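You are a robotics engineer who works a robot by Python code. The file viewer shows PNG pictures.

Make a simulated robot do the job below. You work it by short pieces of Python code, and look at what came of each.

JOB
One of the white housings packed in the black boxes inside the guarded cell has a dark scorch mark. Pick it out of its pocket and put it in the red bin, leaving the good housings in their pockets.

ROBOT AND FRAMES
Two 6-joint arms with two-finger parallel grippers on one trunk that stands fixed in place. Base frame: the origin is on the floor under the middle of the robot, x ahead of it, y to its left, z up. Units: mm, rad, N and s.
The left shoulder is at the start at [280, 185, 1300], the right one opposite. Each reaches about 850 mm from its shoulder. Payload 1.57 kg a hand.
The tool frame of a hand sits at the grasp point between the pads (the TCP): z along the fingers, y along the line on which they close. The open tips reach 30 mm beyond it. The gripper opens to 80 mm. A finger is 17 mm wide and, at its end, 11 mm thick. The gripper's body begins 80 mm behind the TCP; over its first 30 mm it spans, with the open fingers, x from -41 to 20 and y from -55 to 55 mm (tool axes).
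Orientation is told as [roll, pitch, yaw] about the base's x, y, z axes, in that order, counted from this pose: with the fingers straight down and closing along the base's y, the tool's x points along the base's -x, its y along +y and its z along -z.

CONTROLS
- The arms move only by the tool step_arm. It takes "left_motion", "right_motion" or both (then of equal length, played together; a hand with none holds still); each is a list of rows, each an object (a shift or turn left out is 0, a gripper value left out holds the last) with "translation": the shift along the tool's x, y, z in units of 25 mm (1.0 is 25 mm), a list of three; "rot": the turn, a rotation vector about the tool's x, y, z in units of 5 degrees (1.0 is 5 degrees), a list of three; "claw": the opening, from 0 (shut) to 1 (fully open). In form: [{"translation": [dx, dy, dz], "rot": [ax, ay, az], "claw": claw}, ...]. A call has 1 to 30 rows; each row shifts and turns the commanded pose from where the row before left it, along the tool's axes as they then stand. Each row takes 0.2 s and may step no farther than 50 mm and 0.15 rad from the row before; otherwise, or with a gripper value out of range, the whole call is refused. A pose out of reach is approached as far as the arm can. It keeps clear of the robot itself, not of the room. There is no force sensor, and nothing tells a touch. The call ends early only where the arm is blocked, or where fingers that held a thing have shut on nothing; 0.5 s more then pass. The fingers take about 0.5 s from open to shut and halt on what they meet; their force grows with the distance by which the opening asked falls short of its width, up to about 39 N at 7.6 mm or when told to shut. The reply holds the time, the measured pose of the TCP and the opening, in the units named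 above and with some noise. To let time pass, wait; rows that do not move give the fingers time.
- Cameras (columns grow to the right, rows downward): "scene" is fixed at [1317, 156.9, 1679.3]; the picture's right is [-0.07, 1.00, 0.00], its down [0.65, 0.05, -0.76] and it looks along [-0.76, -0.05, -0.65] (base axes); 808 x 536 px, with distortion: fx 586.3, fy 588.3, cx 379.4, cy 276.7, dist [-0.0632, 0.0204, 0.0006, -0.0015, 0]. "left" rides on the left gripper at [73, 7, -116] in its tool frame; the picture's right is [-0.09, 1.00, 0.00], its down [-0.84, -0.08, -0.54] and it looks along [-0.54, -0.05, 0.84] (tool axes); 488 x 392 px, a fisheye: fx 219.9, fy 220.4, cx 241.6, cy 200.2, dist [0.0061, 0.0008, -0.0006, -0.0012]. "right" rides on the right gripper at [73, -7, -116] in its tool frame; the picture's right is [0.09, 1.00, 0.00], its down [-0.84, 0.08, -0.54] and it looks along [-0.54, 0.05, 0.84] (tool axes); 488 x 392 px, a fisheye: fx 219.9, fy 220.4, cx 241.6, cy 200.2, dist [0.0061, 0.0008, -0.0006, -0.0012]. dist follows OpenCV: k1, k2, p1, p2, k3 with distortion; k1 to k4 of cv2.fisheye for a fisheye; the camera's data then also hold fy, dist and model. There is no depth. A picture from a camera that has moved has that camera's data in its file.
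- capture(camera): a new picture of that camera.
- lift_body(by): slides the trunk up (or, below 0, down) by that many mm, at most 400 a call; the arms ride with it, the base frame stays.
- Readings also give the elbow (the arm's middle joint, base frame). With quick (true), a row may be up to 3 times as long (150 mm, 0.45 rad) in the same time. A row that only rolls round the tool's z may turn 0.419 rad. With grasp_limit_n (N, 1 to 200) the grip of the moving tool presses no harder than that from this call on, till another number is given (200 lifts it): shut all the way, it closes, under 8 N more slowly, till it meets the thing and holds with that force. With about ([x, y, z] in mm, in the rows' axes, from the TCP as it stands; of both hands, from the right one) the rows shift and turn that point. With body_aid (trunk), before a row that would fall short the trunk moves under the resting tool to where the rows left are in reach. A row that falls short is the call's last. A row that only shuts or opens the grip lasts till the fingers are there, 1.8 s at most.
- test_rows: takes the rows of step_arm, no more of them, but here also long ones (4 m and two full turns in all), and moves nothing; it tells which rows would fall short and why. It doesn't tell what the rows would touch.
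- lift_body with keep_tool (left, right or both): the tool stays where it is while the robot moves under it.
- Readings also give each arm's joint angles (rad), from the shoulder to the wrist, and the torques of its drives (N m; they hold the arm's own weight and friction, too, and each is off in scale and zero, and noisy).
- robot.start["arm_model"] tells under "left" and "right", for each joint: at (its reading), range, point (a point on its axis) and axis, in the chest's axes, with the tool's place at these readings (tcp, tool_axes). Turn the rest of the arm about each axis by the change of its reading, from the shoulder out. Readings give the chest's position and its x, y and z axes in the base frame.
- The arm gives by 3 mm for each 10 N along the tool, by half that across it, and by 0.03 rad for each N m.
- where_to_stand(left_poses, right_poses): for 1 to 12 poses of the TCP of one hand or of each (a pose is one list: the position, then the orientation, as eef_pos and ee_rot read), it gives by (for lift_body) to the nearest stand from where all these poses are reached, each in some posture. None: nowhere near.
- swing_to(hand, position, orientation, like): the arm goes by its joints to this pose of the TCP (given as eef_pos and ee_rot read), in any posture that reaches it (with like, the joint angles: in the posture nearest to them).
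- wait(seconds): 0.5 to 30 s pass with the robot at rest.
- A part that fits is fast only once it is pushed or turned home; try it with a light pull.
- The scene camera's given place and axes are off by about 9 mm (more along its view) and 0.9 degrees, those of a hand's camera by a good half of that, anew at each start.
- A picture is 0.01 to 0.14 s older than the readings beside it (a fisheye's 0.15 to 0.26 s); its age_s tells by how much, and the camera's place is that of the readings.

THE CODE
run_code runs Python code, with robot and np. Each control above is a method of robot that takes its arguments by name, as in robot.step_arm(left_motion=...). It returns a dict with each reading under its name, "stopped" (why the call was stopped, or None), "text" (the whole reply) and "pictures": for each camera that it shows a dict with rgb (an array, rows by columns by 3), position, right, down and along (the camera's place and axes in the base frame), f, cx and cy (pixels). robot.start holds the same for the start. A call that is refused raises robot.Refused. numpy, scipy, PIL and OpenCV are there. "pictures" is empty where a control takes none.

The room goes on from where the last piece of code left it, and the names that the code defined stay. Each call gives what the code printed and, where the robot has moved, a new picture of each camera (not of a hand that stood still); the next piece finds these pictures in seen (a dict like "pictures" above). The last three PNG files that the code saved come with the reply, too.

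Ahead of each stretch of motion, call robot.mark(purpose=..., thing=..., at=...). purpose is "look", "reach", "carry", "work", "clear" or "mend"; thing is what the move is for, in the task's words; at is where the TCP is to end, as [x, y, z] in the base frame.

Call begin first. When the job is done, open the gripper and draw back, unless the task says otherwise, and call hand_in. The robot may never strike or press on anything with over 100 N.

Request:
begin()

```text
The code runs in /workdir/runs/start0.
time: 0.0
left_eef_pos: [512.9, 328.7, 1353.1]
left_ee_rot: [0.0, 0.0, 0.001]
left_finger_gap: 79.9
left_joint angles: [0.553, -0.154, 0.0, 2.021, 0.0, 1.274, -0.553]
left_joint torques: [0.34, -6.1, 0.63, -4.38, -0.03, -0.02, -0.01]
left_elbow: [265.2, 174.5, 1632.8]
right_eef_pos: [613.8, -98.4, 1407.5]
right_ee_rot: [-0.001, 0.002, -0.002]
right_finger_gap: 80.0
right_joint angles: [-0.257, 0.049, 0.0, 1.621, 0.0, 1.471, 0.257]
right_joint torques: [-0.36, -7.74, 0.14, -5.92, 0.05, 0.05, 0.0]
right_elbow: [329.3, -170.0, 1629.6]
trunk travel left (down, up): [-895.0, 95.0]
chest position: [280.1, 0.5, 1300.0]
chest axes: [[1.0, -0.0002, -0.0001], [0.0002, 1.0, 0.0], [0.0001, 0.0, 1.0]]
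at 0 s; pictures: scene, right, left
```

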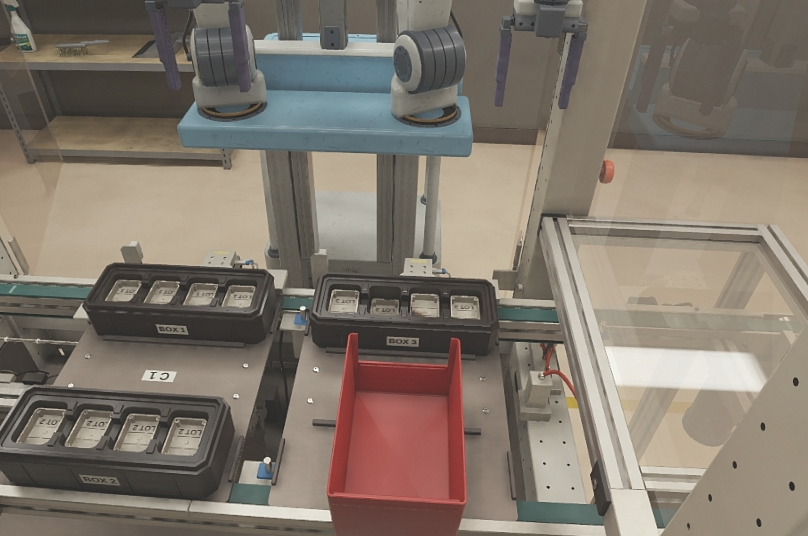

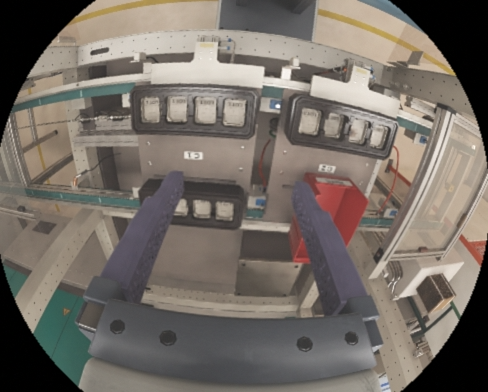

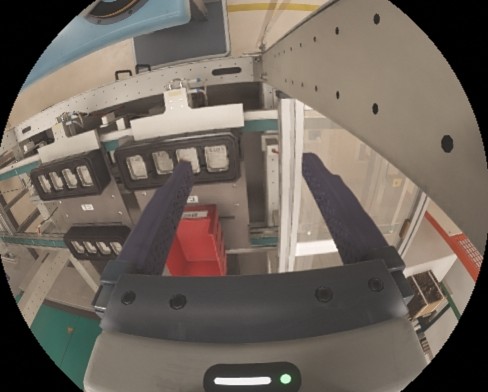

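```python
from PIL import Image
import cv2
print(robot.start.keys())
P=robot.start['pictures']
for k,v in P.items():
    print(k,{a:b for a,b in v.items() if a!='rgb'})
print(robot.start['arm_model'])
def crop(img,x0,y0,x1,y1,s,name):
    im=Image.fromarray(img).crop((x0,y0,x1,y1)).resize((int((x1-x0)*s),int((y1-y0)*s)),Image.BICUBIC); im.save(name)
S=P['scene']['rgb']
crop(S,300,260,510,360,6,'a.png')
crop(S,80,250,290,350,6,'b.png')
crop(S,0,380,240,500,5,'c.png')
```

```text
dict_keys(['stopped', 'text', 'time', 'left_eef_pos', 'left_ee_rot', 'left_finger_gap', 'left_joint angles', 'left_joint torques', 'left_elbow', 'right_eef_pos', 'right_ee_rot', 'right_finger_gap', 'right_joint angles', 'right_joint torques', 'right_elbow', 'trunk travel left (down, up)', 'chest position', 'chest axes', 'pictures', 'arm_model'])
scene {'position': array([1317. ,  156.9, 1679.3]), 'right': array([-0.0713,  0.9975,  0.    ]), 'down': array([ 0.6518,  0.0466, -0.757 ]), 'along': array([-0.755 , -0.0539, -0.6535]), 'f': 586.3, 'cx': 379.4, 'cy': 276.7, 'fy': 588.3, 'dist': array([-0.0632,  0.0204,  0.0006, -0.0015,  0.    ]), 'model': 'radial', 'age_s': 0.041}
right {'position': array([ 540.7, -103.1, 1524.6]), 'right': array([-0.0927,  0.9957, -0.    ]), 'down': array([0.8365, 0.0779, 0.5423]), 'along': array([ 0.5401,  0.0503, -0.8401]), 'f': 219.9, 'cx': 241.6, 'cy': 200.2, 'fy': 220.4, 'dist': array([ 0.0061,  0.0008, -0.0006, -0.0012]), 'model': 'fisheye', 'age_s': 0.226}
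left {'position': array([ 440.4,  335.5, 1469.4]), 'right': array([9.310e-02, 9.956e-01, 1.000e-04]), 'down': array([ 0.8371, -0.0782,  0.5414]), 'along': array([ 0.5391, -0.0503, -0.8408]), 'f': 219.9, 'cx': 241.6, 'cy': 200.2, 'fy': 220.4, 'dist': array([ 0.0061,  0.0008, -0.0006, -0.0012]), 'model': 'fisheye', 'age_s': 0.187}
{'left': {'at': [0.55309, -0.15411, 0.0, 2.02196, -0.00017, 1.27392, -0.55327], 'range': [[-1.95477, 1.95477], [-0.31416, 2.70526], [0.0, 0.0], [0.03491, 2.56563], [-2.86234, 2.86234], [-2.00713, 2.00713], [-3.00197, 3.00197]], 'point': [[-0.1, 185.0, -99.9], [-0.1, 185.0, 0.1], [-13.0, 177.0, 97.5], [-13.2, 176.9, 330.3], [71.5, 229.2, 336.9], [232.7, 328.7, 278.9], [232.7, 328.7, 208.9]], 'axis': [[-0.0001, 0.0, 1.0], [-0.5253, 0.8509, 0.0], [0.0, 0.0, 0.0], [-0.5253, 0.8509, 0.0], [-0.8137, -0.5023, 0.2926], [-0.5253, 0.8509, 0.0001], [0.0001, 0.0, 1.0]], 'slides': [False, False, False, False, False, False, False], 'tcp': [232.7, 328.7, 53.9], 'tool_axes': [[-1.0, 0.0002, 0.0001], [0.0002, 1.0, 0.0], [-0.0001, 0.0, -1.0]]}, 'right': {'at': [-0.25604, 0.04817, 0.0, 1.62193, -0.00017, 1.47114, 0.25674], 'range': [[-1.95477, 1.95477], [-0.31416, 2.70526], [0.0, 0.0], [0.03491, 2.56563], [-2.86234, 2.86234], [-2.00713, 2.00713], [-3.00197, 3.00197]], 'point': [[-0.1, -185.0, -99.9], [-0.1, -185.0, 0.1], [4.5, -183.8, 98.6], [49.5, -172.0, 326.6], [142.7, -147.6, 352.7], [333.4, -97.7, 333.0], [333.4, -97.7, 263.0]], 'axis': [[0.0001, 0.0, -1.0], [-0.2533, 0.9674, 0.0], [0.0, 0.0, 0.0], [-0.2533, 0.9674, 0.0], [0.9626, 0.2521, -0.0992], [-0.2533, 0.9674, -0.0002], [0.0003, -0.0001, -1.0]], 'slides': [False, False, False, False, False, False, False], 'tcp': [333.5, -97.7, 108.0], 'tool_axes': [[-1.0, 0.0007, -0.0003], [0.0007, 1.0, -0.0001], [0.0003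, -0.0001, -1.0]]}}
at 0 s; pictures: a.png, b.png, c.png
```

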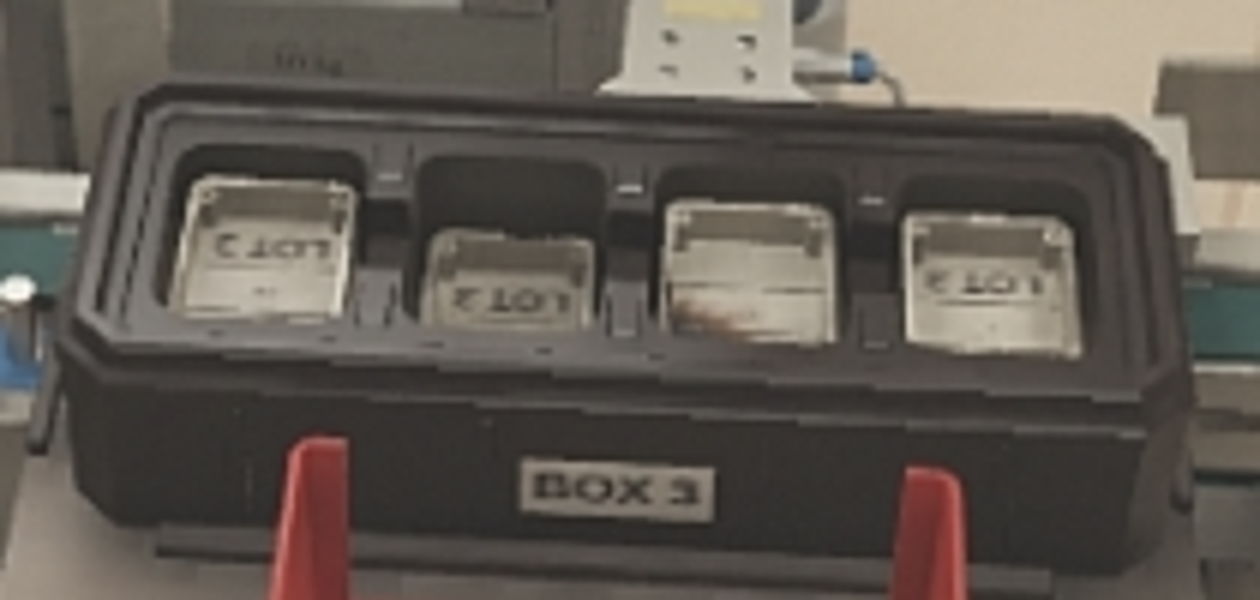

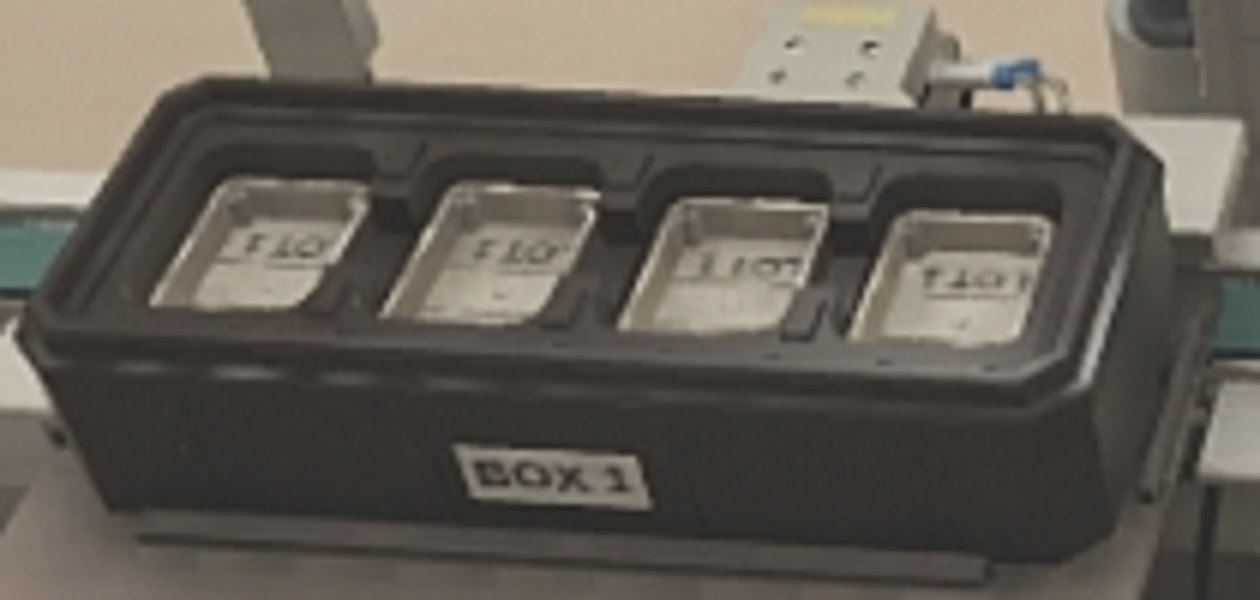

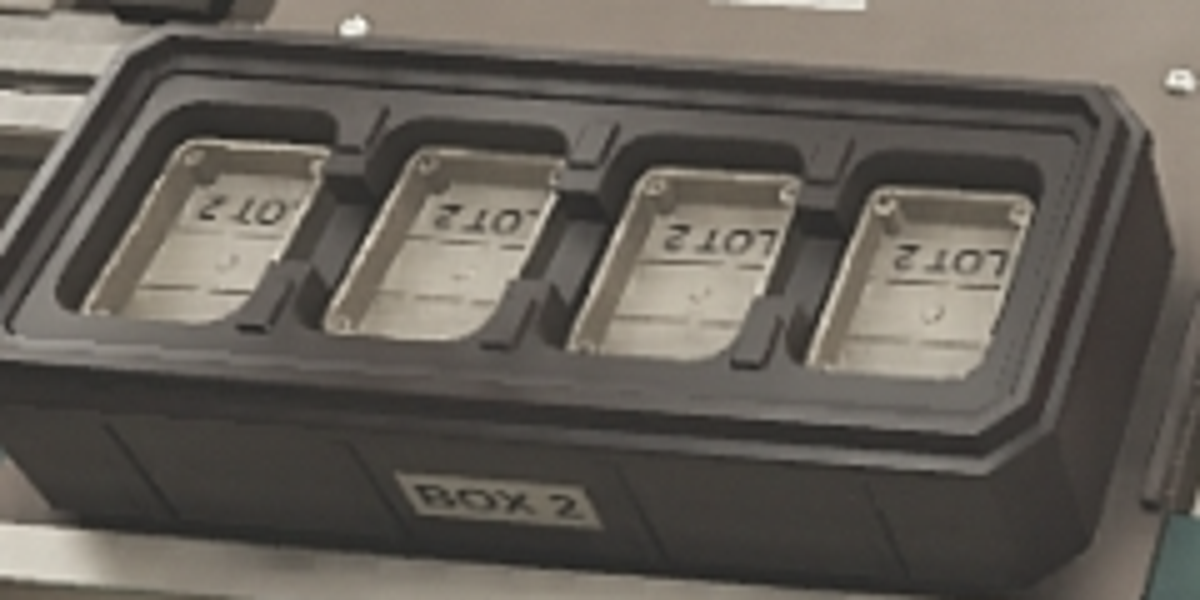

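```python
L=P['left']['rgb'];R=P['right']['rgb']
crop(L,105,110,265,210,8,'a.png')
crop(R,275,80,415,180,8,'b.png')
crop(S,300,320,500,536,4,'c.png')
```

```text
at 0 s; pictures: a.png, b.png, c.png
```

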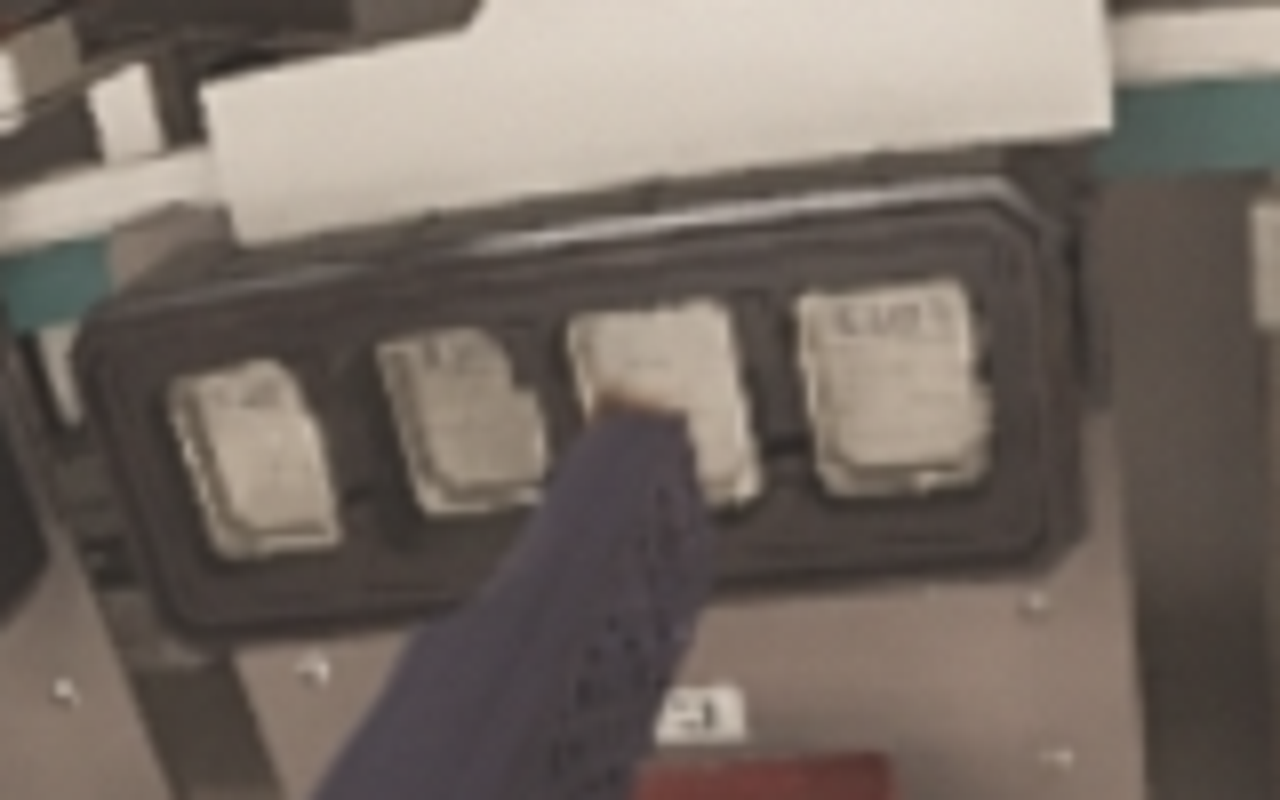

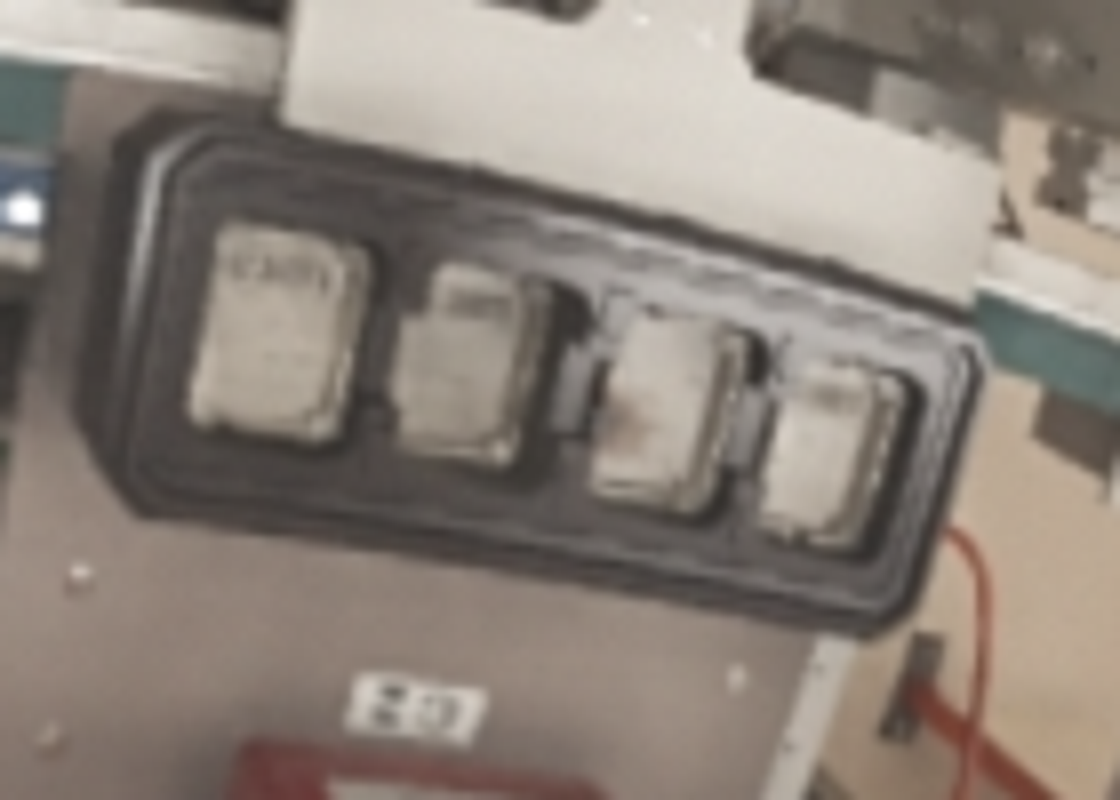

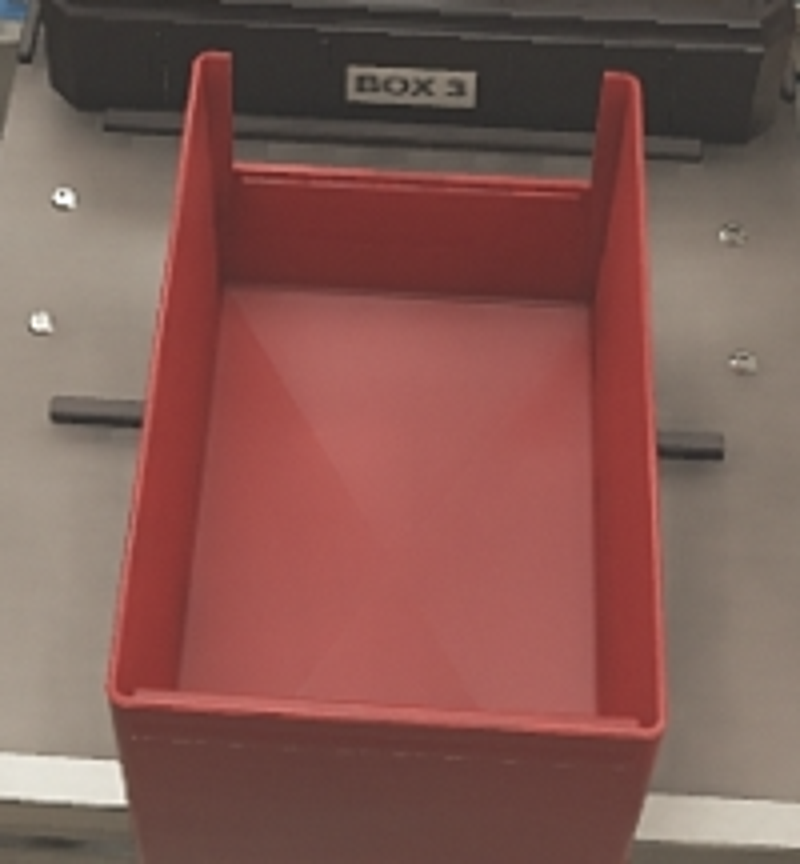

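```python
def K(c): return np.array([[c['f'],0,c['cx']],[0,c['fy'],c['cy']],[0,0,1.]])
def Rm(c): return np.array([c['right'],c['down'],c['along']],float)
def ray(c,u,v):
    p=np.array([[[u,v]]],float)
    if c['model']=='fisheye': q=cv2.fisheye.undistortPoints(p,K(c),np.array(c['dist'],float))[0,0]
    else: q=cv2.undistortPoints(p,K(c),np.array(c['dist'],float))[0,0]
    d=Rm(c).T@np.array([q[0],q[1],1.]); return np.array(c['position'],float),d/np.linalg.norm(d)
def proj(c,X):
    X=np.atleast_2d(np.array(X,float)); Y=(X-c['position'])@Rm(c).T
    if c['model']=='fisheye':
        r=np.hypot(Y[:,0],Y[:,1]); th=np.arctan2(r,Y[:,2]); k=c['dist']
        td=th*(1+k[0]*th**2+k[1]*th**4+k[2]*th**6+k[3]*th**8); s=td/np.maximum(r,1e-9)
        return np.c_[c['f']*s*Y[:,0]+c['cx'],c['fy']*s*Y[:,1]+c['cy']]
    return cv2.projectPoints(Y,np.zeros(3),np.zeros(3),K(c),np.array(c['dist'],float))[0][:,0]
def tri(obs):
    A=np.zeros((3,3));b=np.zeros(3);rs=[]
    for c,u,v in obs:
        o,d=ray(c,u,v);M=np.eye(3)-np.outer(d,d);A+=M;b+=M@o;rs.append((o,M))
    X=np.linalg.solve(A,b); return X.round(1),[round(float(np.linalg.norm(M@(X-o))),1) for o,M in rs]
def onz(c,u,v,z):
    o,d=ray(c,u,v); return o+d*(z-o[2])/d[2]
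def avg(cam,n=6):
    ps=[robot.capture(camera=cam)['pictures'][cam] for i in range(n)]
    c=dict(ps[-1]); c['rgb']=np.mean([p['rgb'] for p in ps],0).round().astype(np.uint8)
    for k in ['position','right','down','along']: c[k]=np.mean([p[k] for p in ps],0)
    return c
cs,cl,cr=avg('scene'),avg('left'),avg('right')
print(cl['position'],cr['position'])
def un(x0,y0,s,x,y): return x0+x/s-.5,y0+y/s-.5
fs=lambda x,y:(cs,)+un(300,260,6,x,y)
fl=lambda x,y:(cl,)+un(105,110,8,x,y)
fr=lambda x,y:(cr,)+un(275,80,8,x,y)
fb=lambda x,y:(cs,)+un(300,320,4,x,y)
print('screw1',tri([fb(64,198),fl(315,668),fr(80,573)]))
print('screw2',tri([fb(733,234),fl(1035,603),fr(737,677)]))
print('h3 near -y',tri([fs(668,203),fl(570,318)]))
print('h3 near +y',tri([fs(833,208),fl(722,302),fr(750,330)]))
print('h4 near -y',tri([fs(903,213),fl(798,295)]))
print('h1 near -y',tri([fs(192,177),fl(170,380)]))
crop(cs['rgb'],385,275,465,335,14,'a.png')
crop(cl['rgb'],0,0,488,392,2.5,'b.png')
crop(cr['rgb'],0,0,488,392,2.5,'c.png')
```

```text
[ 440.4  335.5 1469.4] [ 540.7 -103.1 1524.6]
screw1 (array([723.2,  23.8, 966.3]), [10.1, 9.8, 10.5])
screw2 (array([722.5, 285.5, 969.9]), [10.1, 10.3, 11.7])
h3 near -y (array([ 584.7,  164.7, 1008.3]), [7.3, 7.3])
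h3 near +y (array([ 590.7,  214.8, 1020.6]), [11.2, 8.6, 9.9])
h4 near -y (array([ 585.7,  231.4, 1010.6]), [7.9, 7.9])
h1 near -y (array([ 584.4,   28.9, 1007.5]), [7.3, 7.3])
at 0 s; pictures: a.png, b.png, c.png
```

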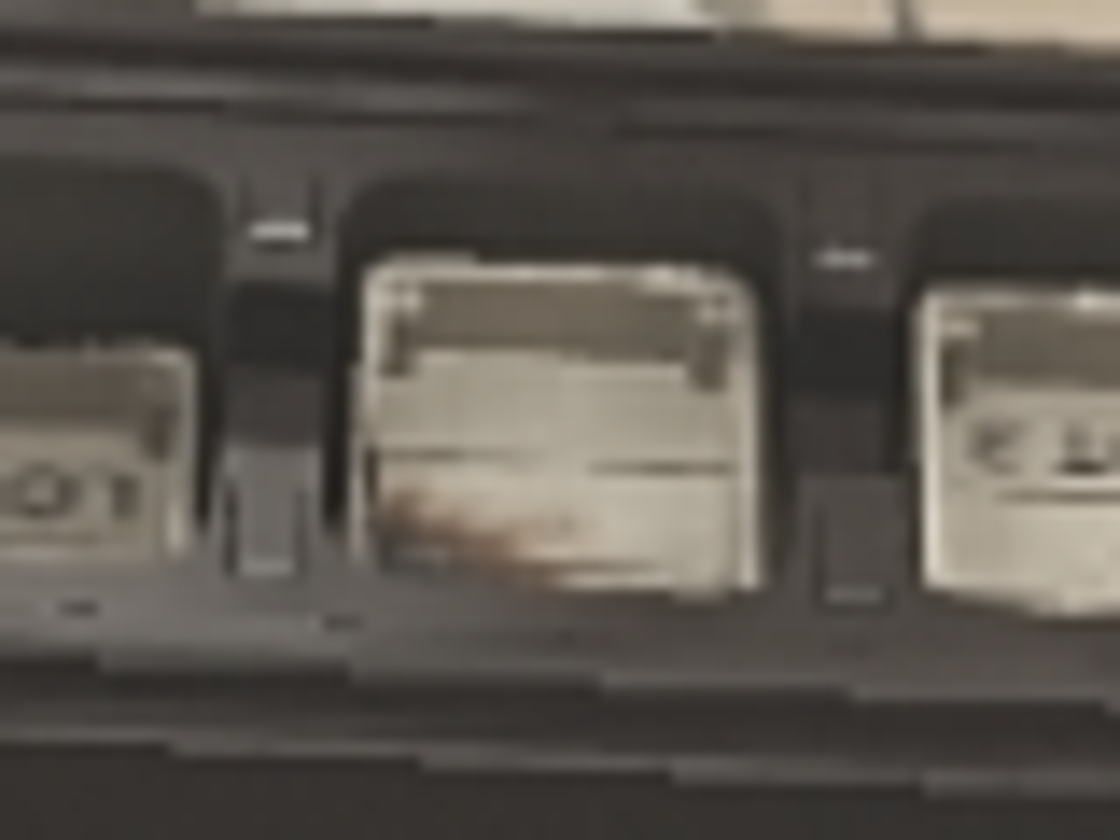

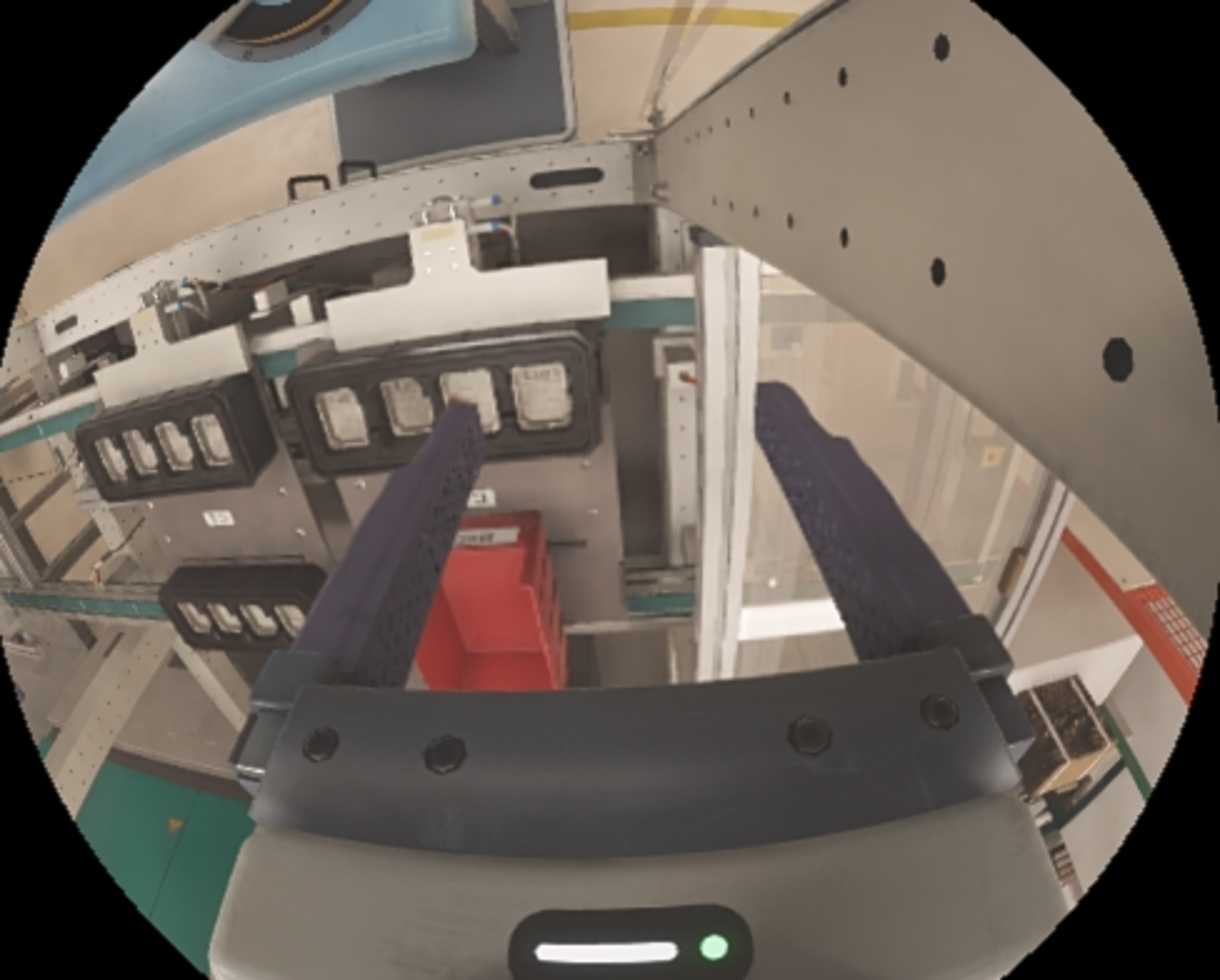

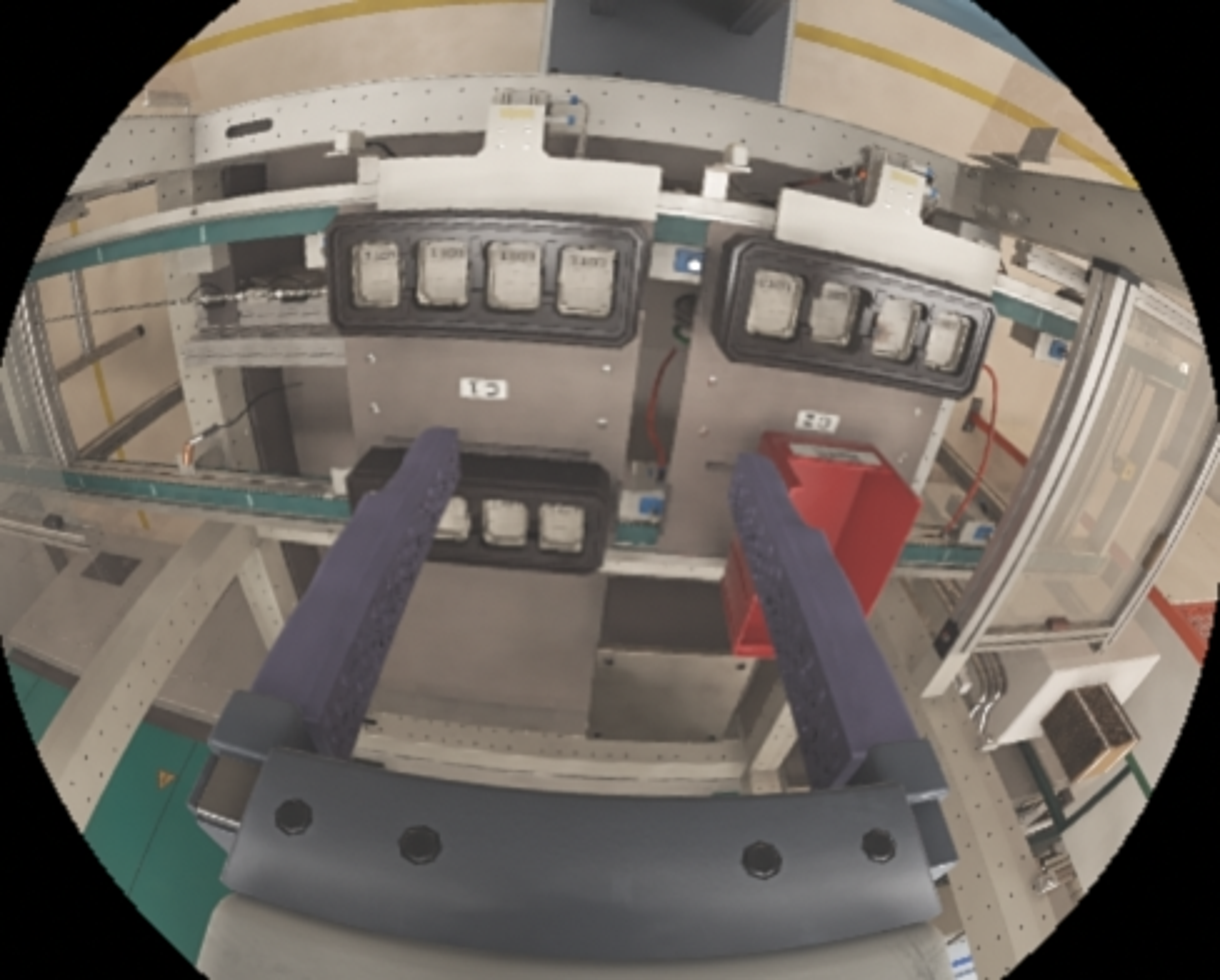

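```python
from PIL import ImageDraw
def gcrop(img,x0,y0,x1,y1,s,name,step=10,pts=None,gam=1.0,lines=None):
    if gam!=1.0: img=(255*(img/255.)**gam).astype(np.uint8)
    im=Image.fromarray(img).crop((x0,y0,x1,y1)).resize((int((x1-x0)*s),int((y1-y0)*s)),Image.BICUBIC)
    d=ImageDraw.Draw(im)
    for u in range((x0//step+1)*step,x1,step):
        X=(u+.5-x0)*s; d.line([X,0,X,8],fill=(255,255,0)); d.text((X+2,8),str(u),fill=(255,255,0))
    for v in range((y0//step+1)*step,y1,step):
        Y=(v+.5-y0)*s; d.line([0,Y,8,Y],fill=(255,255,0)); d.text((10,Y-5),str(v),fill=(255,255,0))
    if pts is not None:
        for u,v in pts:
            X=(u+.5-x0)*s;Y=(v+.5-y0)*s; d.line([X-5,Y,X+5,Y],fill=(0,255,0)); d.line([X,Y-5,X,Y+5],fill=(0,255,0))
    if lines is not None:
        for ln,col in lines:
            d.line([((u+.5-x0)*s,(v+.5-y0)*s) for u,v in ln],fill=col)
    im.save(name)
gcrop(cs['rgb'],60,240,560,536,3,'a.png',20)
gcrop(cl['rgb'],20,70,290,270,5,'b.png',20)
gcrop(cr['rgb'],120,30,440,240,5,'c.png',20)
```

```text
at 0 s; pictures: a.png, b.png, c.png
```

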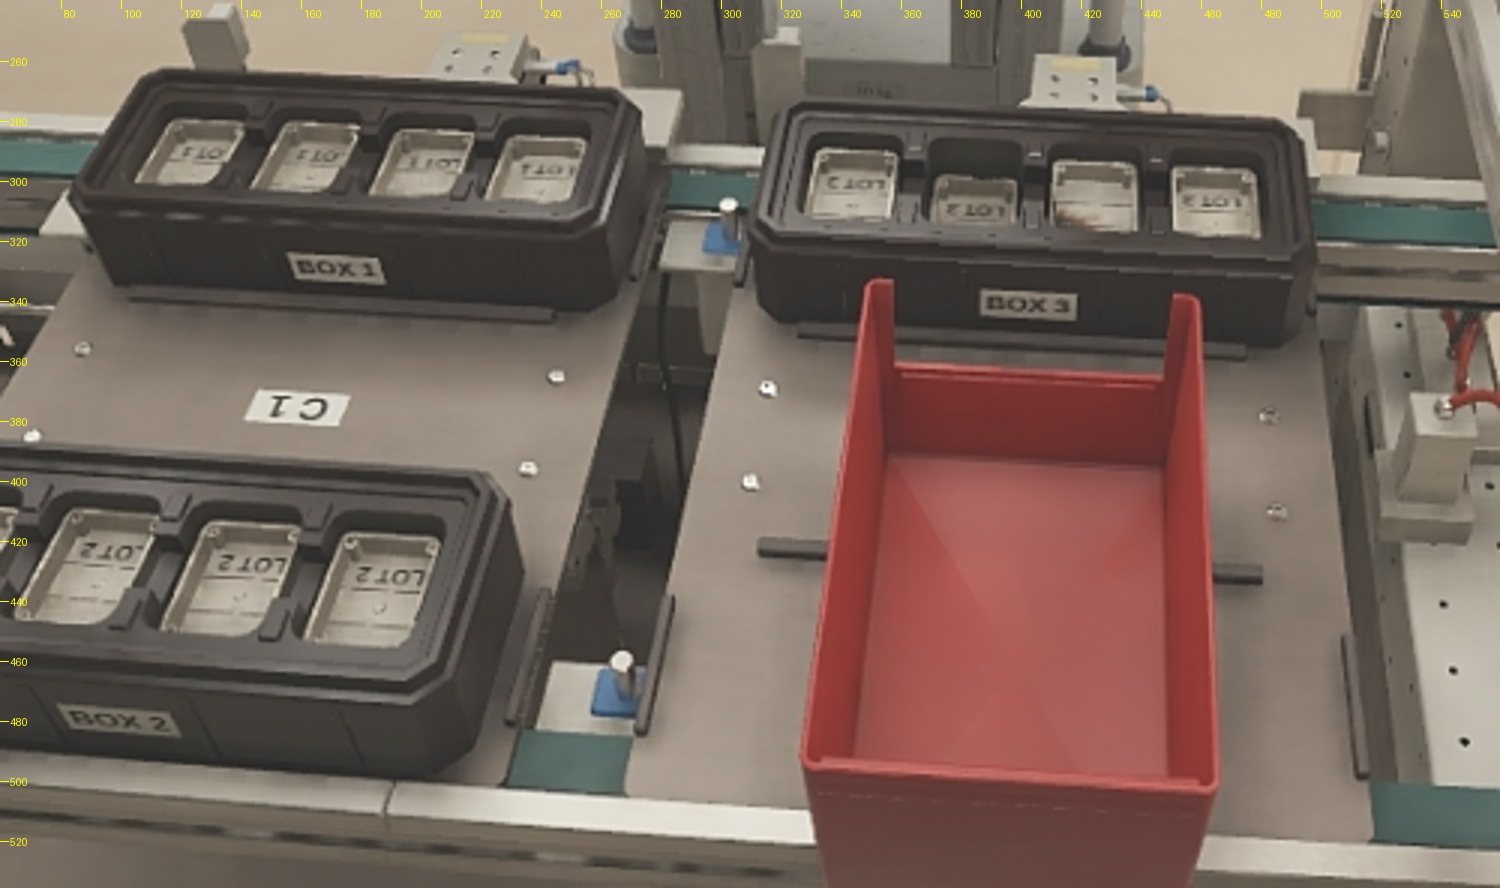

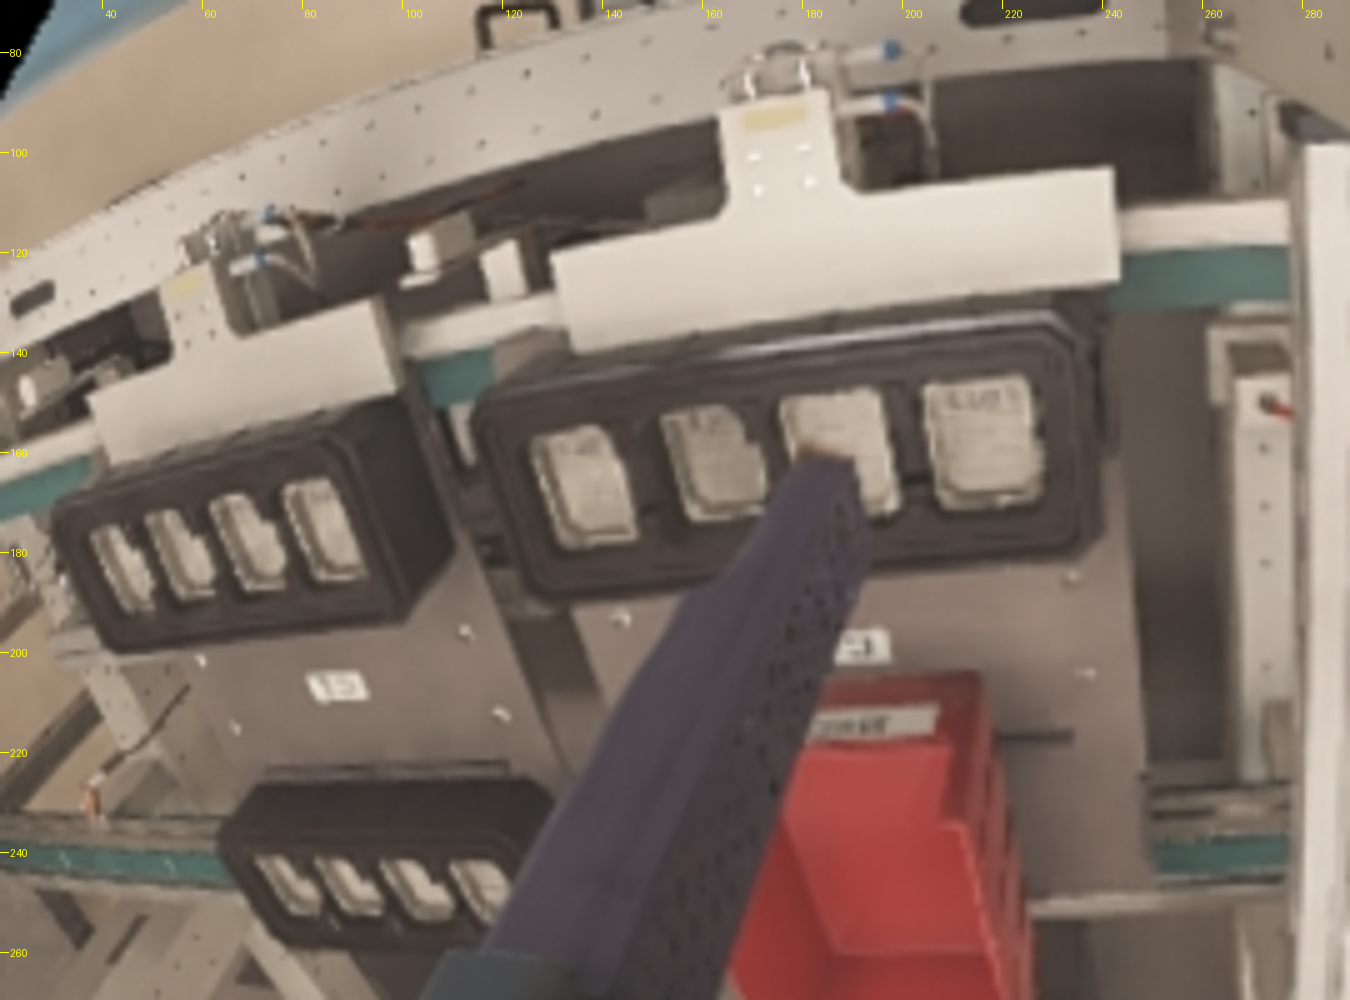

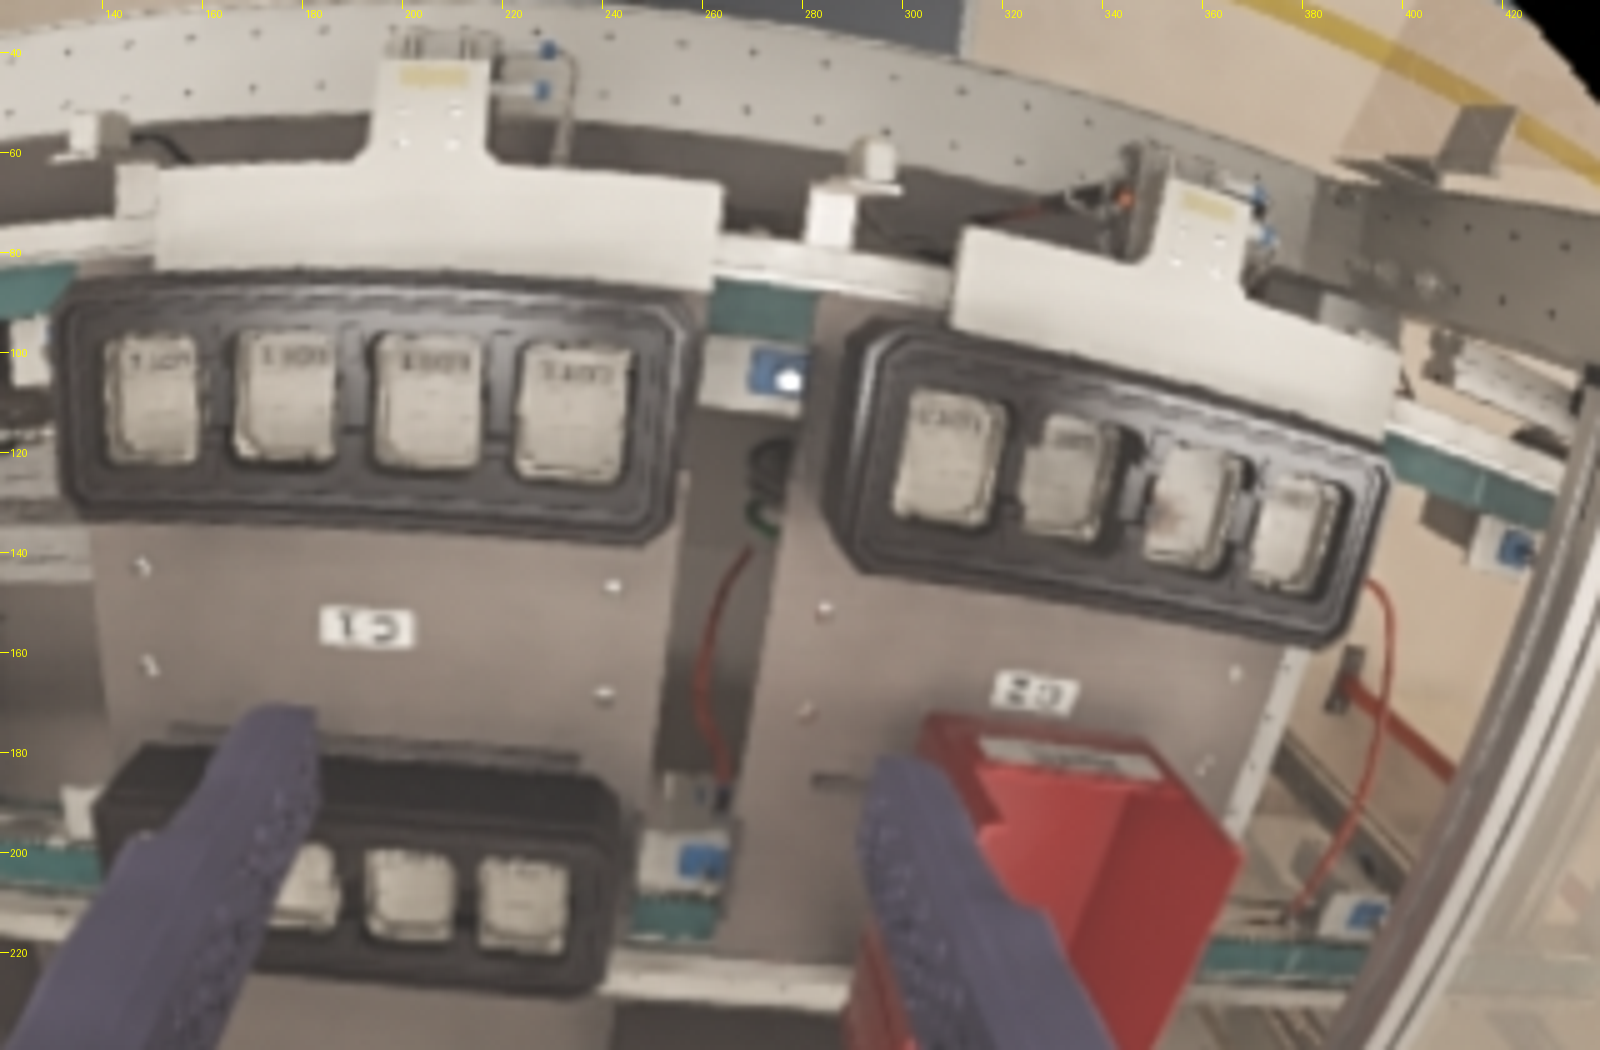

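```python
from scipy.optimize import least_squares
from scipy.spatial.transform import Rotation as Ro
s_=lambda x,y:('s',)+un(60,240,3,x,y)
l_=lambda x,y:('l0',)+un(20,70,5,x,y)
r_=lambda x,y:('r0',)+un(120,30,5,x,y)
F={'c1a':[s_(83,349),l_(201,660),r_(141,566)],
'c1b':[s_(32,437),l_(236,727),r_(149,665)],
'c1c':[s_(556,377),l_(465,633),r_(612,587)],
'c1d':[s_(528,469),l_(501,714),r_(604,694)],
'c2a':[s_(767,389),l_(621,620),r_(824,610)],
'c2b':[s_(750,482),r_(806,711)],
'c2c':[s_(1269,415),l_(1072,577),r_(1235,673)],
'c2d':[s_(1277,512),l_(1086,673),r_(1204,768)],
'C1':[s_(298,407),l_(337,686),r_(367,627)],
'y1':[s_(485,39),l_(185,286),r_(434,76)],
'y2':[s_(1076,64),l_(774,117),r_(1208,207)],
'b1':[s_(568,66),l_(259,261),r_(542,91)],
'b2':[s_(1151,93),l_(890,102),r_(1268,235)],
'pin':[s_(728,205),r_(789,380)],
'barR':[s_(1262,573),l_(1073,737)],
'barL':[s_(758,546),r_(812,780)],
'pl1':[s_(682,91),l_(378,300),r_(722,185)],
}
views={'s':(cs,'s'),'l0':(cl,'l'),'r0':(cr,'r')}
def adj(c,p):
    # p: rotvec (cam frame), translation (cam frame)
    R0=Rm(c); U,_,Vt=np.linalg.svd(R0); R0=U@Vt
    R1=Ro.from_rotvec(p[:3]).as_matrix().T@R0
    d=dict(c); d['right'],d['down'],d['along']=R1; d['position']=np.array(c['position'])+R0.T@p[3:6]; return d
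def BA(F,views,extra=None):
    names=list(F); X0=np.array([tri([(views[v][0],a,b) for v,a,b in F[n]])[0] for n in names])
    idx={'s':0,'l':1,'r':2}
    def cams(x): return {v:adj(c,x[6*idx[k]:6*idx[k]+6]) for v,(c,k) in views.items()}
    def res(x):
        C=cams(x); X=x[18:].reshape(-1,3); r=[]
        for n,Xi in zip(names,X):
            for v,a,b in F[n]: r+=list((proj(C[v],Xi)[0]-[a,b])/0.35)
        r+=list(x[0:3]/np.radians(.6))+list(x[3:6]/6)
        for o in (6,12): r+=list(x[o:o+3]/np.radians(.35))+list(x[o+3:o+6]/3.2)
        D=dict(zip(names,X))
        zs=[D[n][2] for n in names if n[:2] in('c1','c2')]; r+=list((np.array(zs)-np.mean(zs))/1.0)
        if extra: r+=extra(C,D,x)
        return np.array(r)
    s=least_squares(res,np.r_[np.zeros(18),X0.ravel()],x_scale='jac',loss='soft_l1',f_scale=2)
    print('cost',s.cost,len(s.fun)); 
    for k,i in idx.items(): print(k,np.degrees(s.x[6*i:6*i+3]).round(2),s.x[6*i+3:6*i+6].round(1))
    return s,cams(s.x),dict(zip(names,s.x[18:].reshape(-1,3)))
sol,C,D=BA(F,views)
for n in D: print(n,D[n].round(1),[ (proj(C[v],D[n])[0]-[a,b]).round(1).tolist() for v,a,b in F[n]])
fs=lambda x,y:(C['s'],)+un(300,260,6,x,y)
fl=lambda x,y:(C['l0'],)+un(105,110,8,x,y)
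fr=lambda x,y:(C['r0'],)+un(275,80,8,x,y)
print('h3 near -y',tri([fs(668,203),fl(570,318)]))
print('h3 near +y',tri([fs(833,208),fl(722,302),fr(750,330)]))
print('h4 near -y',tri([fs(903,213),fl(798,295)]))
print('h1 near -y',tri([fs(192,177),fl(170,380)]))
T=lambda *o:tri([(C[v],a,b) for v,a,b in o])
print('bin top near +y',T(s_(1195,297),l_(962,825),r_(1243,858)))
print('bin lip +y',T(s_(1163,378),l_(948,748),r_(1180,787)))
```

```text
cost 30.449847891458255 120
s [0.22 0.51 0.11] [ 4.8  3.1 -4.8]
l [-0.43  0.17 -0.32] [-2.6  4.8 -1.2]
r [ 0.27 -0.4  -0.02] [ 1.7 -7.3  0.7]
c1a [ 722.6 -348.7  968.9] [[0.1, 0.1], [0.2, 0.3], [-0.2, -0.3]]
c1b [ 782.8 -349.3  968.5] [[0.1, 0.0], [0.1, 0.4], [-0.2, -0.2]]
c1c [722.3 -87.4 968.4] [[-0.1, -0.1], [0.1, -0.4], [0.1, 0.4]]
c1d [783.7 -86.8 968.8] [[0.0, 0.0], [-0.0, -0.2], [-0.1, 0.2]]
c2a [723.3  25.9 968.9] [[0.0, 0.0], [-0.1, -0.5], [-0.1, 0.4]]
c2b [783.   26.  968.2] [[0.1, -0.1], [-0.1, 0.2]]
c2c [723.3 288.3 968.6] [[-0.2, 0.0], [0.2, 0.1], [0.1, -0.1]]
c2d [785.3 288.4 968.9] [[0.0, 0.1], [-0.2, 0.4], [0.2, -1.0]]
C1 [ 753.2 -217.3  969.2] [[-0.1, -0.0], [0.1, 0.1], [0.2, -0.1]]
y1 [ 468.  -190.9  990.2] [[-0.0, -0.1], [0.1, -0.1], [-0.0, 0.1]]
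y2 [469.1 183.7 991.3] [[0.1, -0.0], [0.0, 0.1], [-0.1, -0.2]]
b1 [ 471.1 -140.8  973.4] [[-1.0, -0.1], [0.3, -0.1], [0.8, -0.0]]
b2 [471.8 232.  973. ] [[0.3, -0.1], [-0.1, 0.0], [-0.3, 0.0]]
pin [600.7 -13.6 983. ] [[0.1, -0.0], [-0.2, 0.0]]
barR [824.4 277.9 973.3] [[-0.0, -0.0], [0.1, 0.0]]
barL [823.6  36.3 972. ] [[0.0, -0.0], [-0.1, 0.0]]
pl1 [510.  -56.2 988.9] [[0.2, 0.4], [-1.5, 0.1], [0.1, -0.1]]
h3 near -y (array([ 591.4,  171.7, 1019.4]), [0.2, 0.2])
h3 near +y (array([ 590.8,  217.2, 1020.8]), [0.7, 1.2, 1.4])
h4 near -y (array([ 592.4,  237.4, 1020.6]), [0.4, 0.4])
h1 near -y (array([ 591.1,   38.5, 1020.1]), [1.0, 1.0])
bin top near +y (array([ 771.6,  236. , 1104.4]), [0.4, 0.9, 0.9])
bin lip +y (array([ 768.5,  224.5, 1046. ]), [1.7, 2.3, 2.1])
at 0 s; pictures: none, as the robot has not moved
```

```python
gcrop(cs['rgb'],90,385,230,475,10,'a.png',10,gam=0.6)
gcrop(cs['rgb'],345,275,465,335,12,'b.png',10,gam=0.6)
gcrop(cr['rgb'],160,80,260,140,14,'c.png',10,gam=0.7)
for n,p in dict(nl=(868,281),nr=(1197,297),fl=(805,765),fr=(1216,790)).items():
    print(n,onz(C['s'],*s_(*p)[1:],1104.5).round(1))
for n,p in dict(nl=(888,455),nr=(1163,468)).items():
    print('floor',n,onz(C['s'],*s_(*p)[1:],975).round(1))
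```

```text
nl [ 771.4   88.1 1104.5]
nr [ 771.4  236.6 1104.5]
fl [1007.9   90.1 1104.5]
fr [1008.2  234.8 1104.5]
floor nl [767.   93.9 975. ]
floor nr [766.2 232.  975. ]
at 0 s; pictures: a.png, b.png, c.png
```

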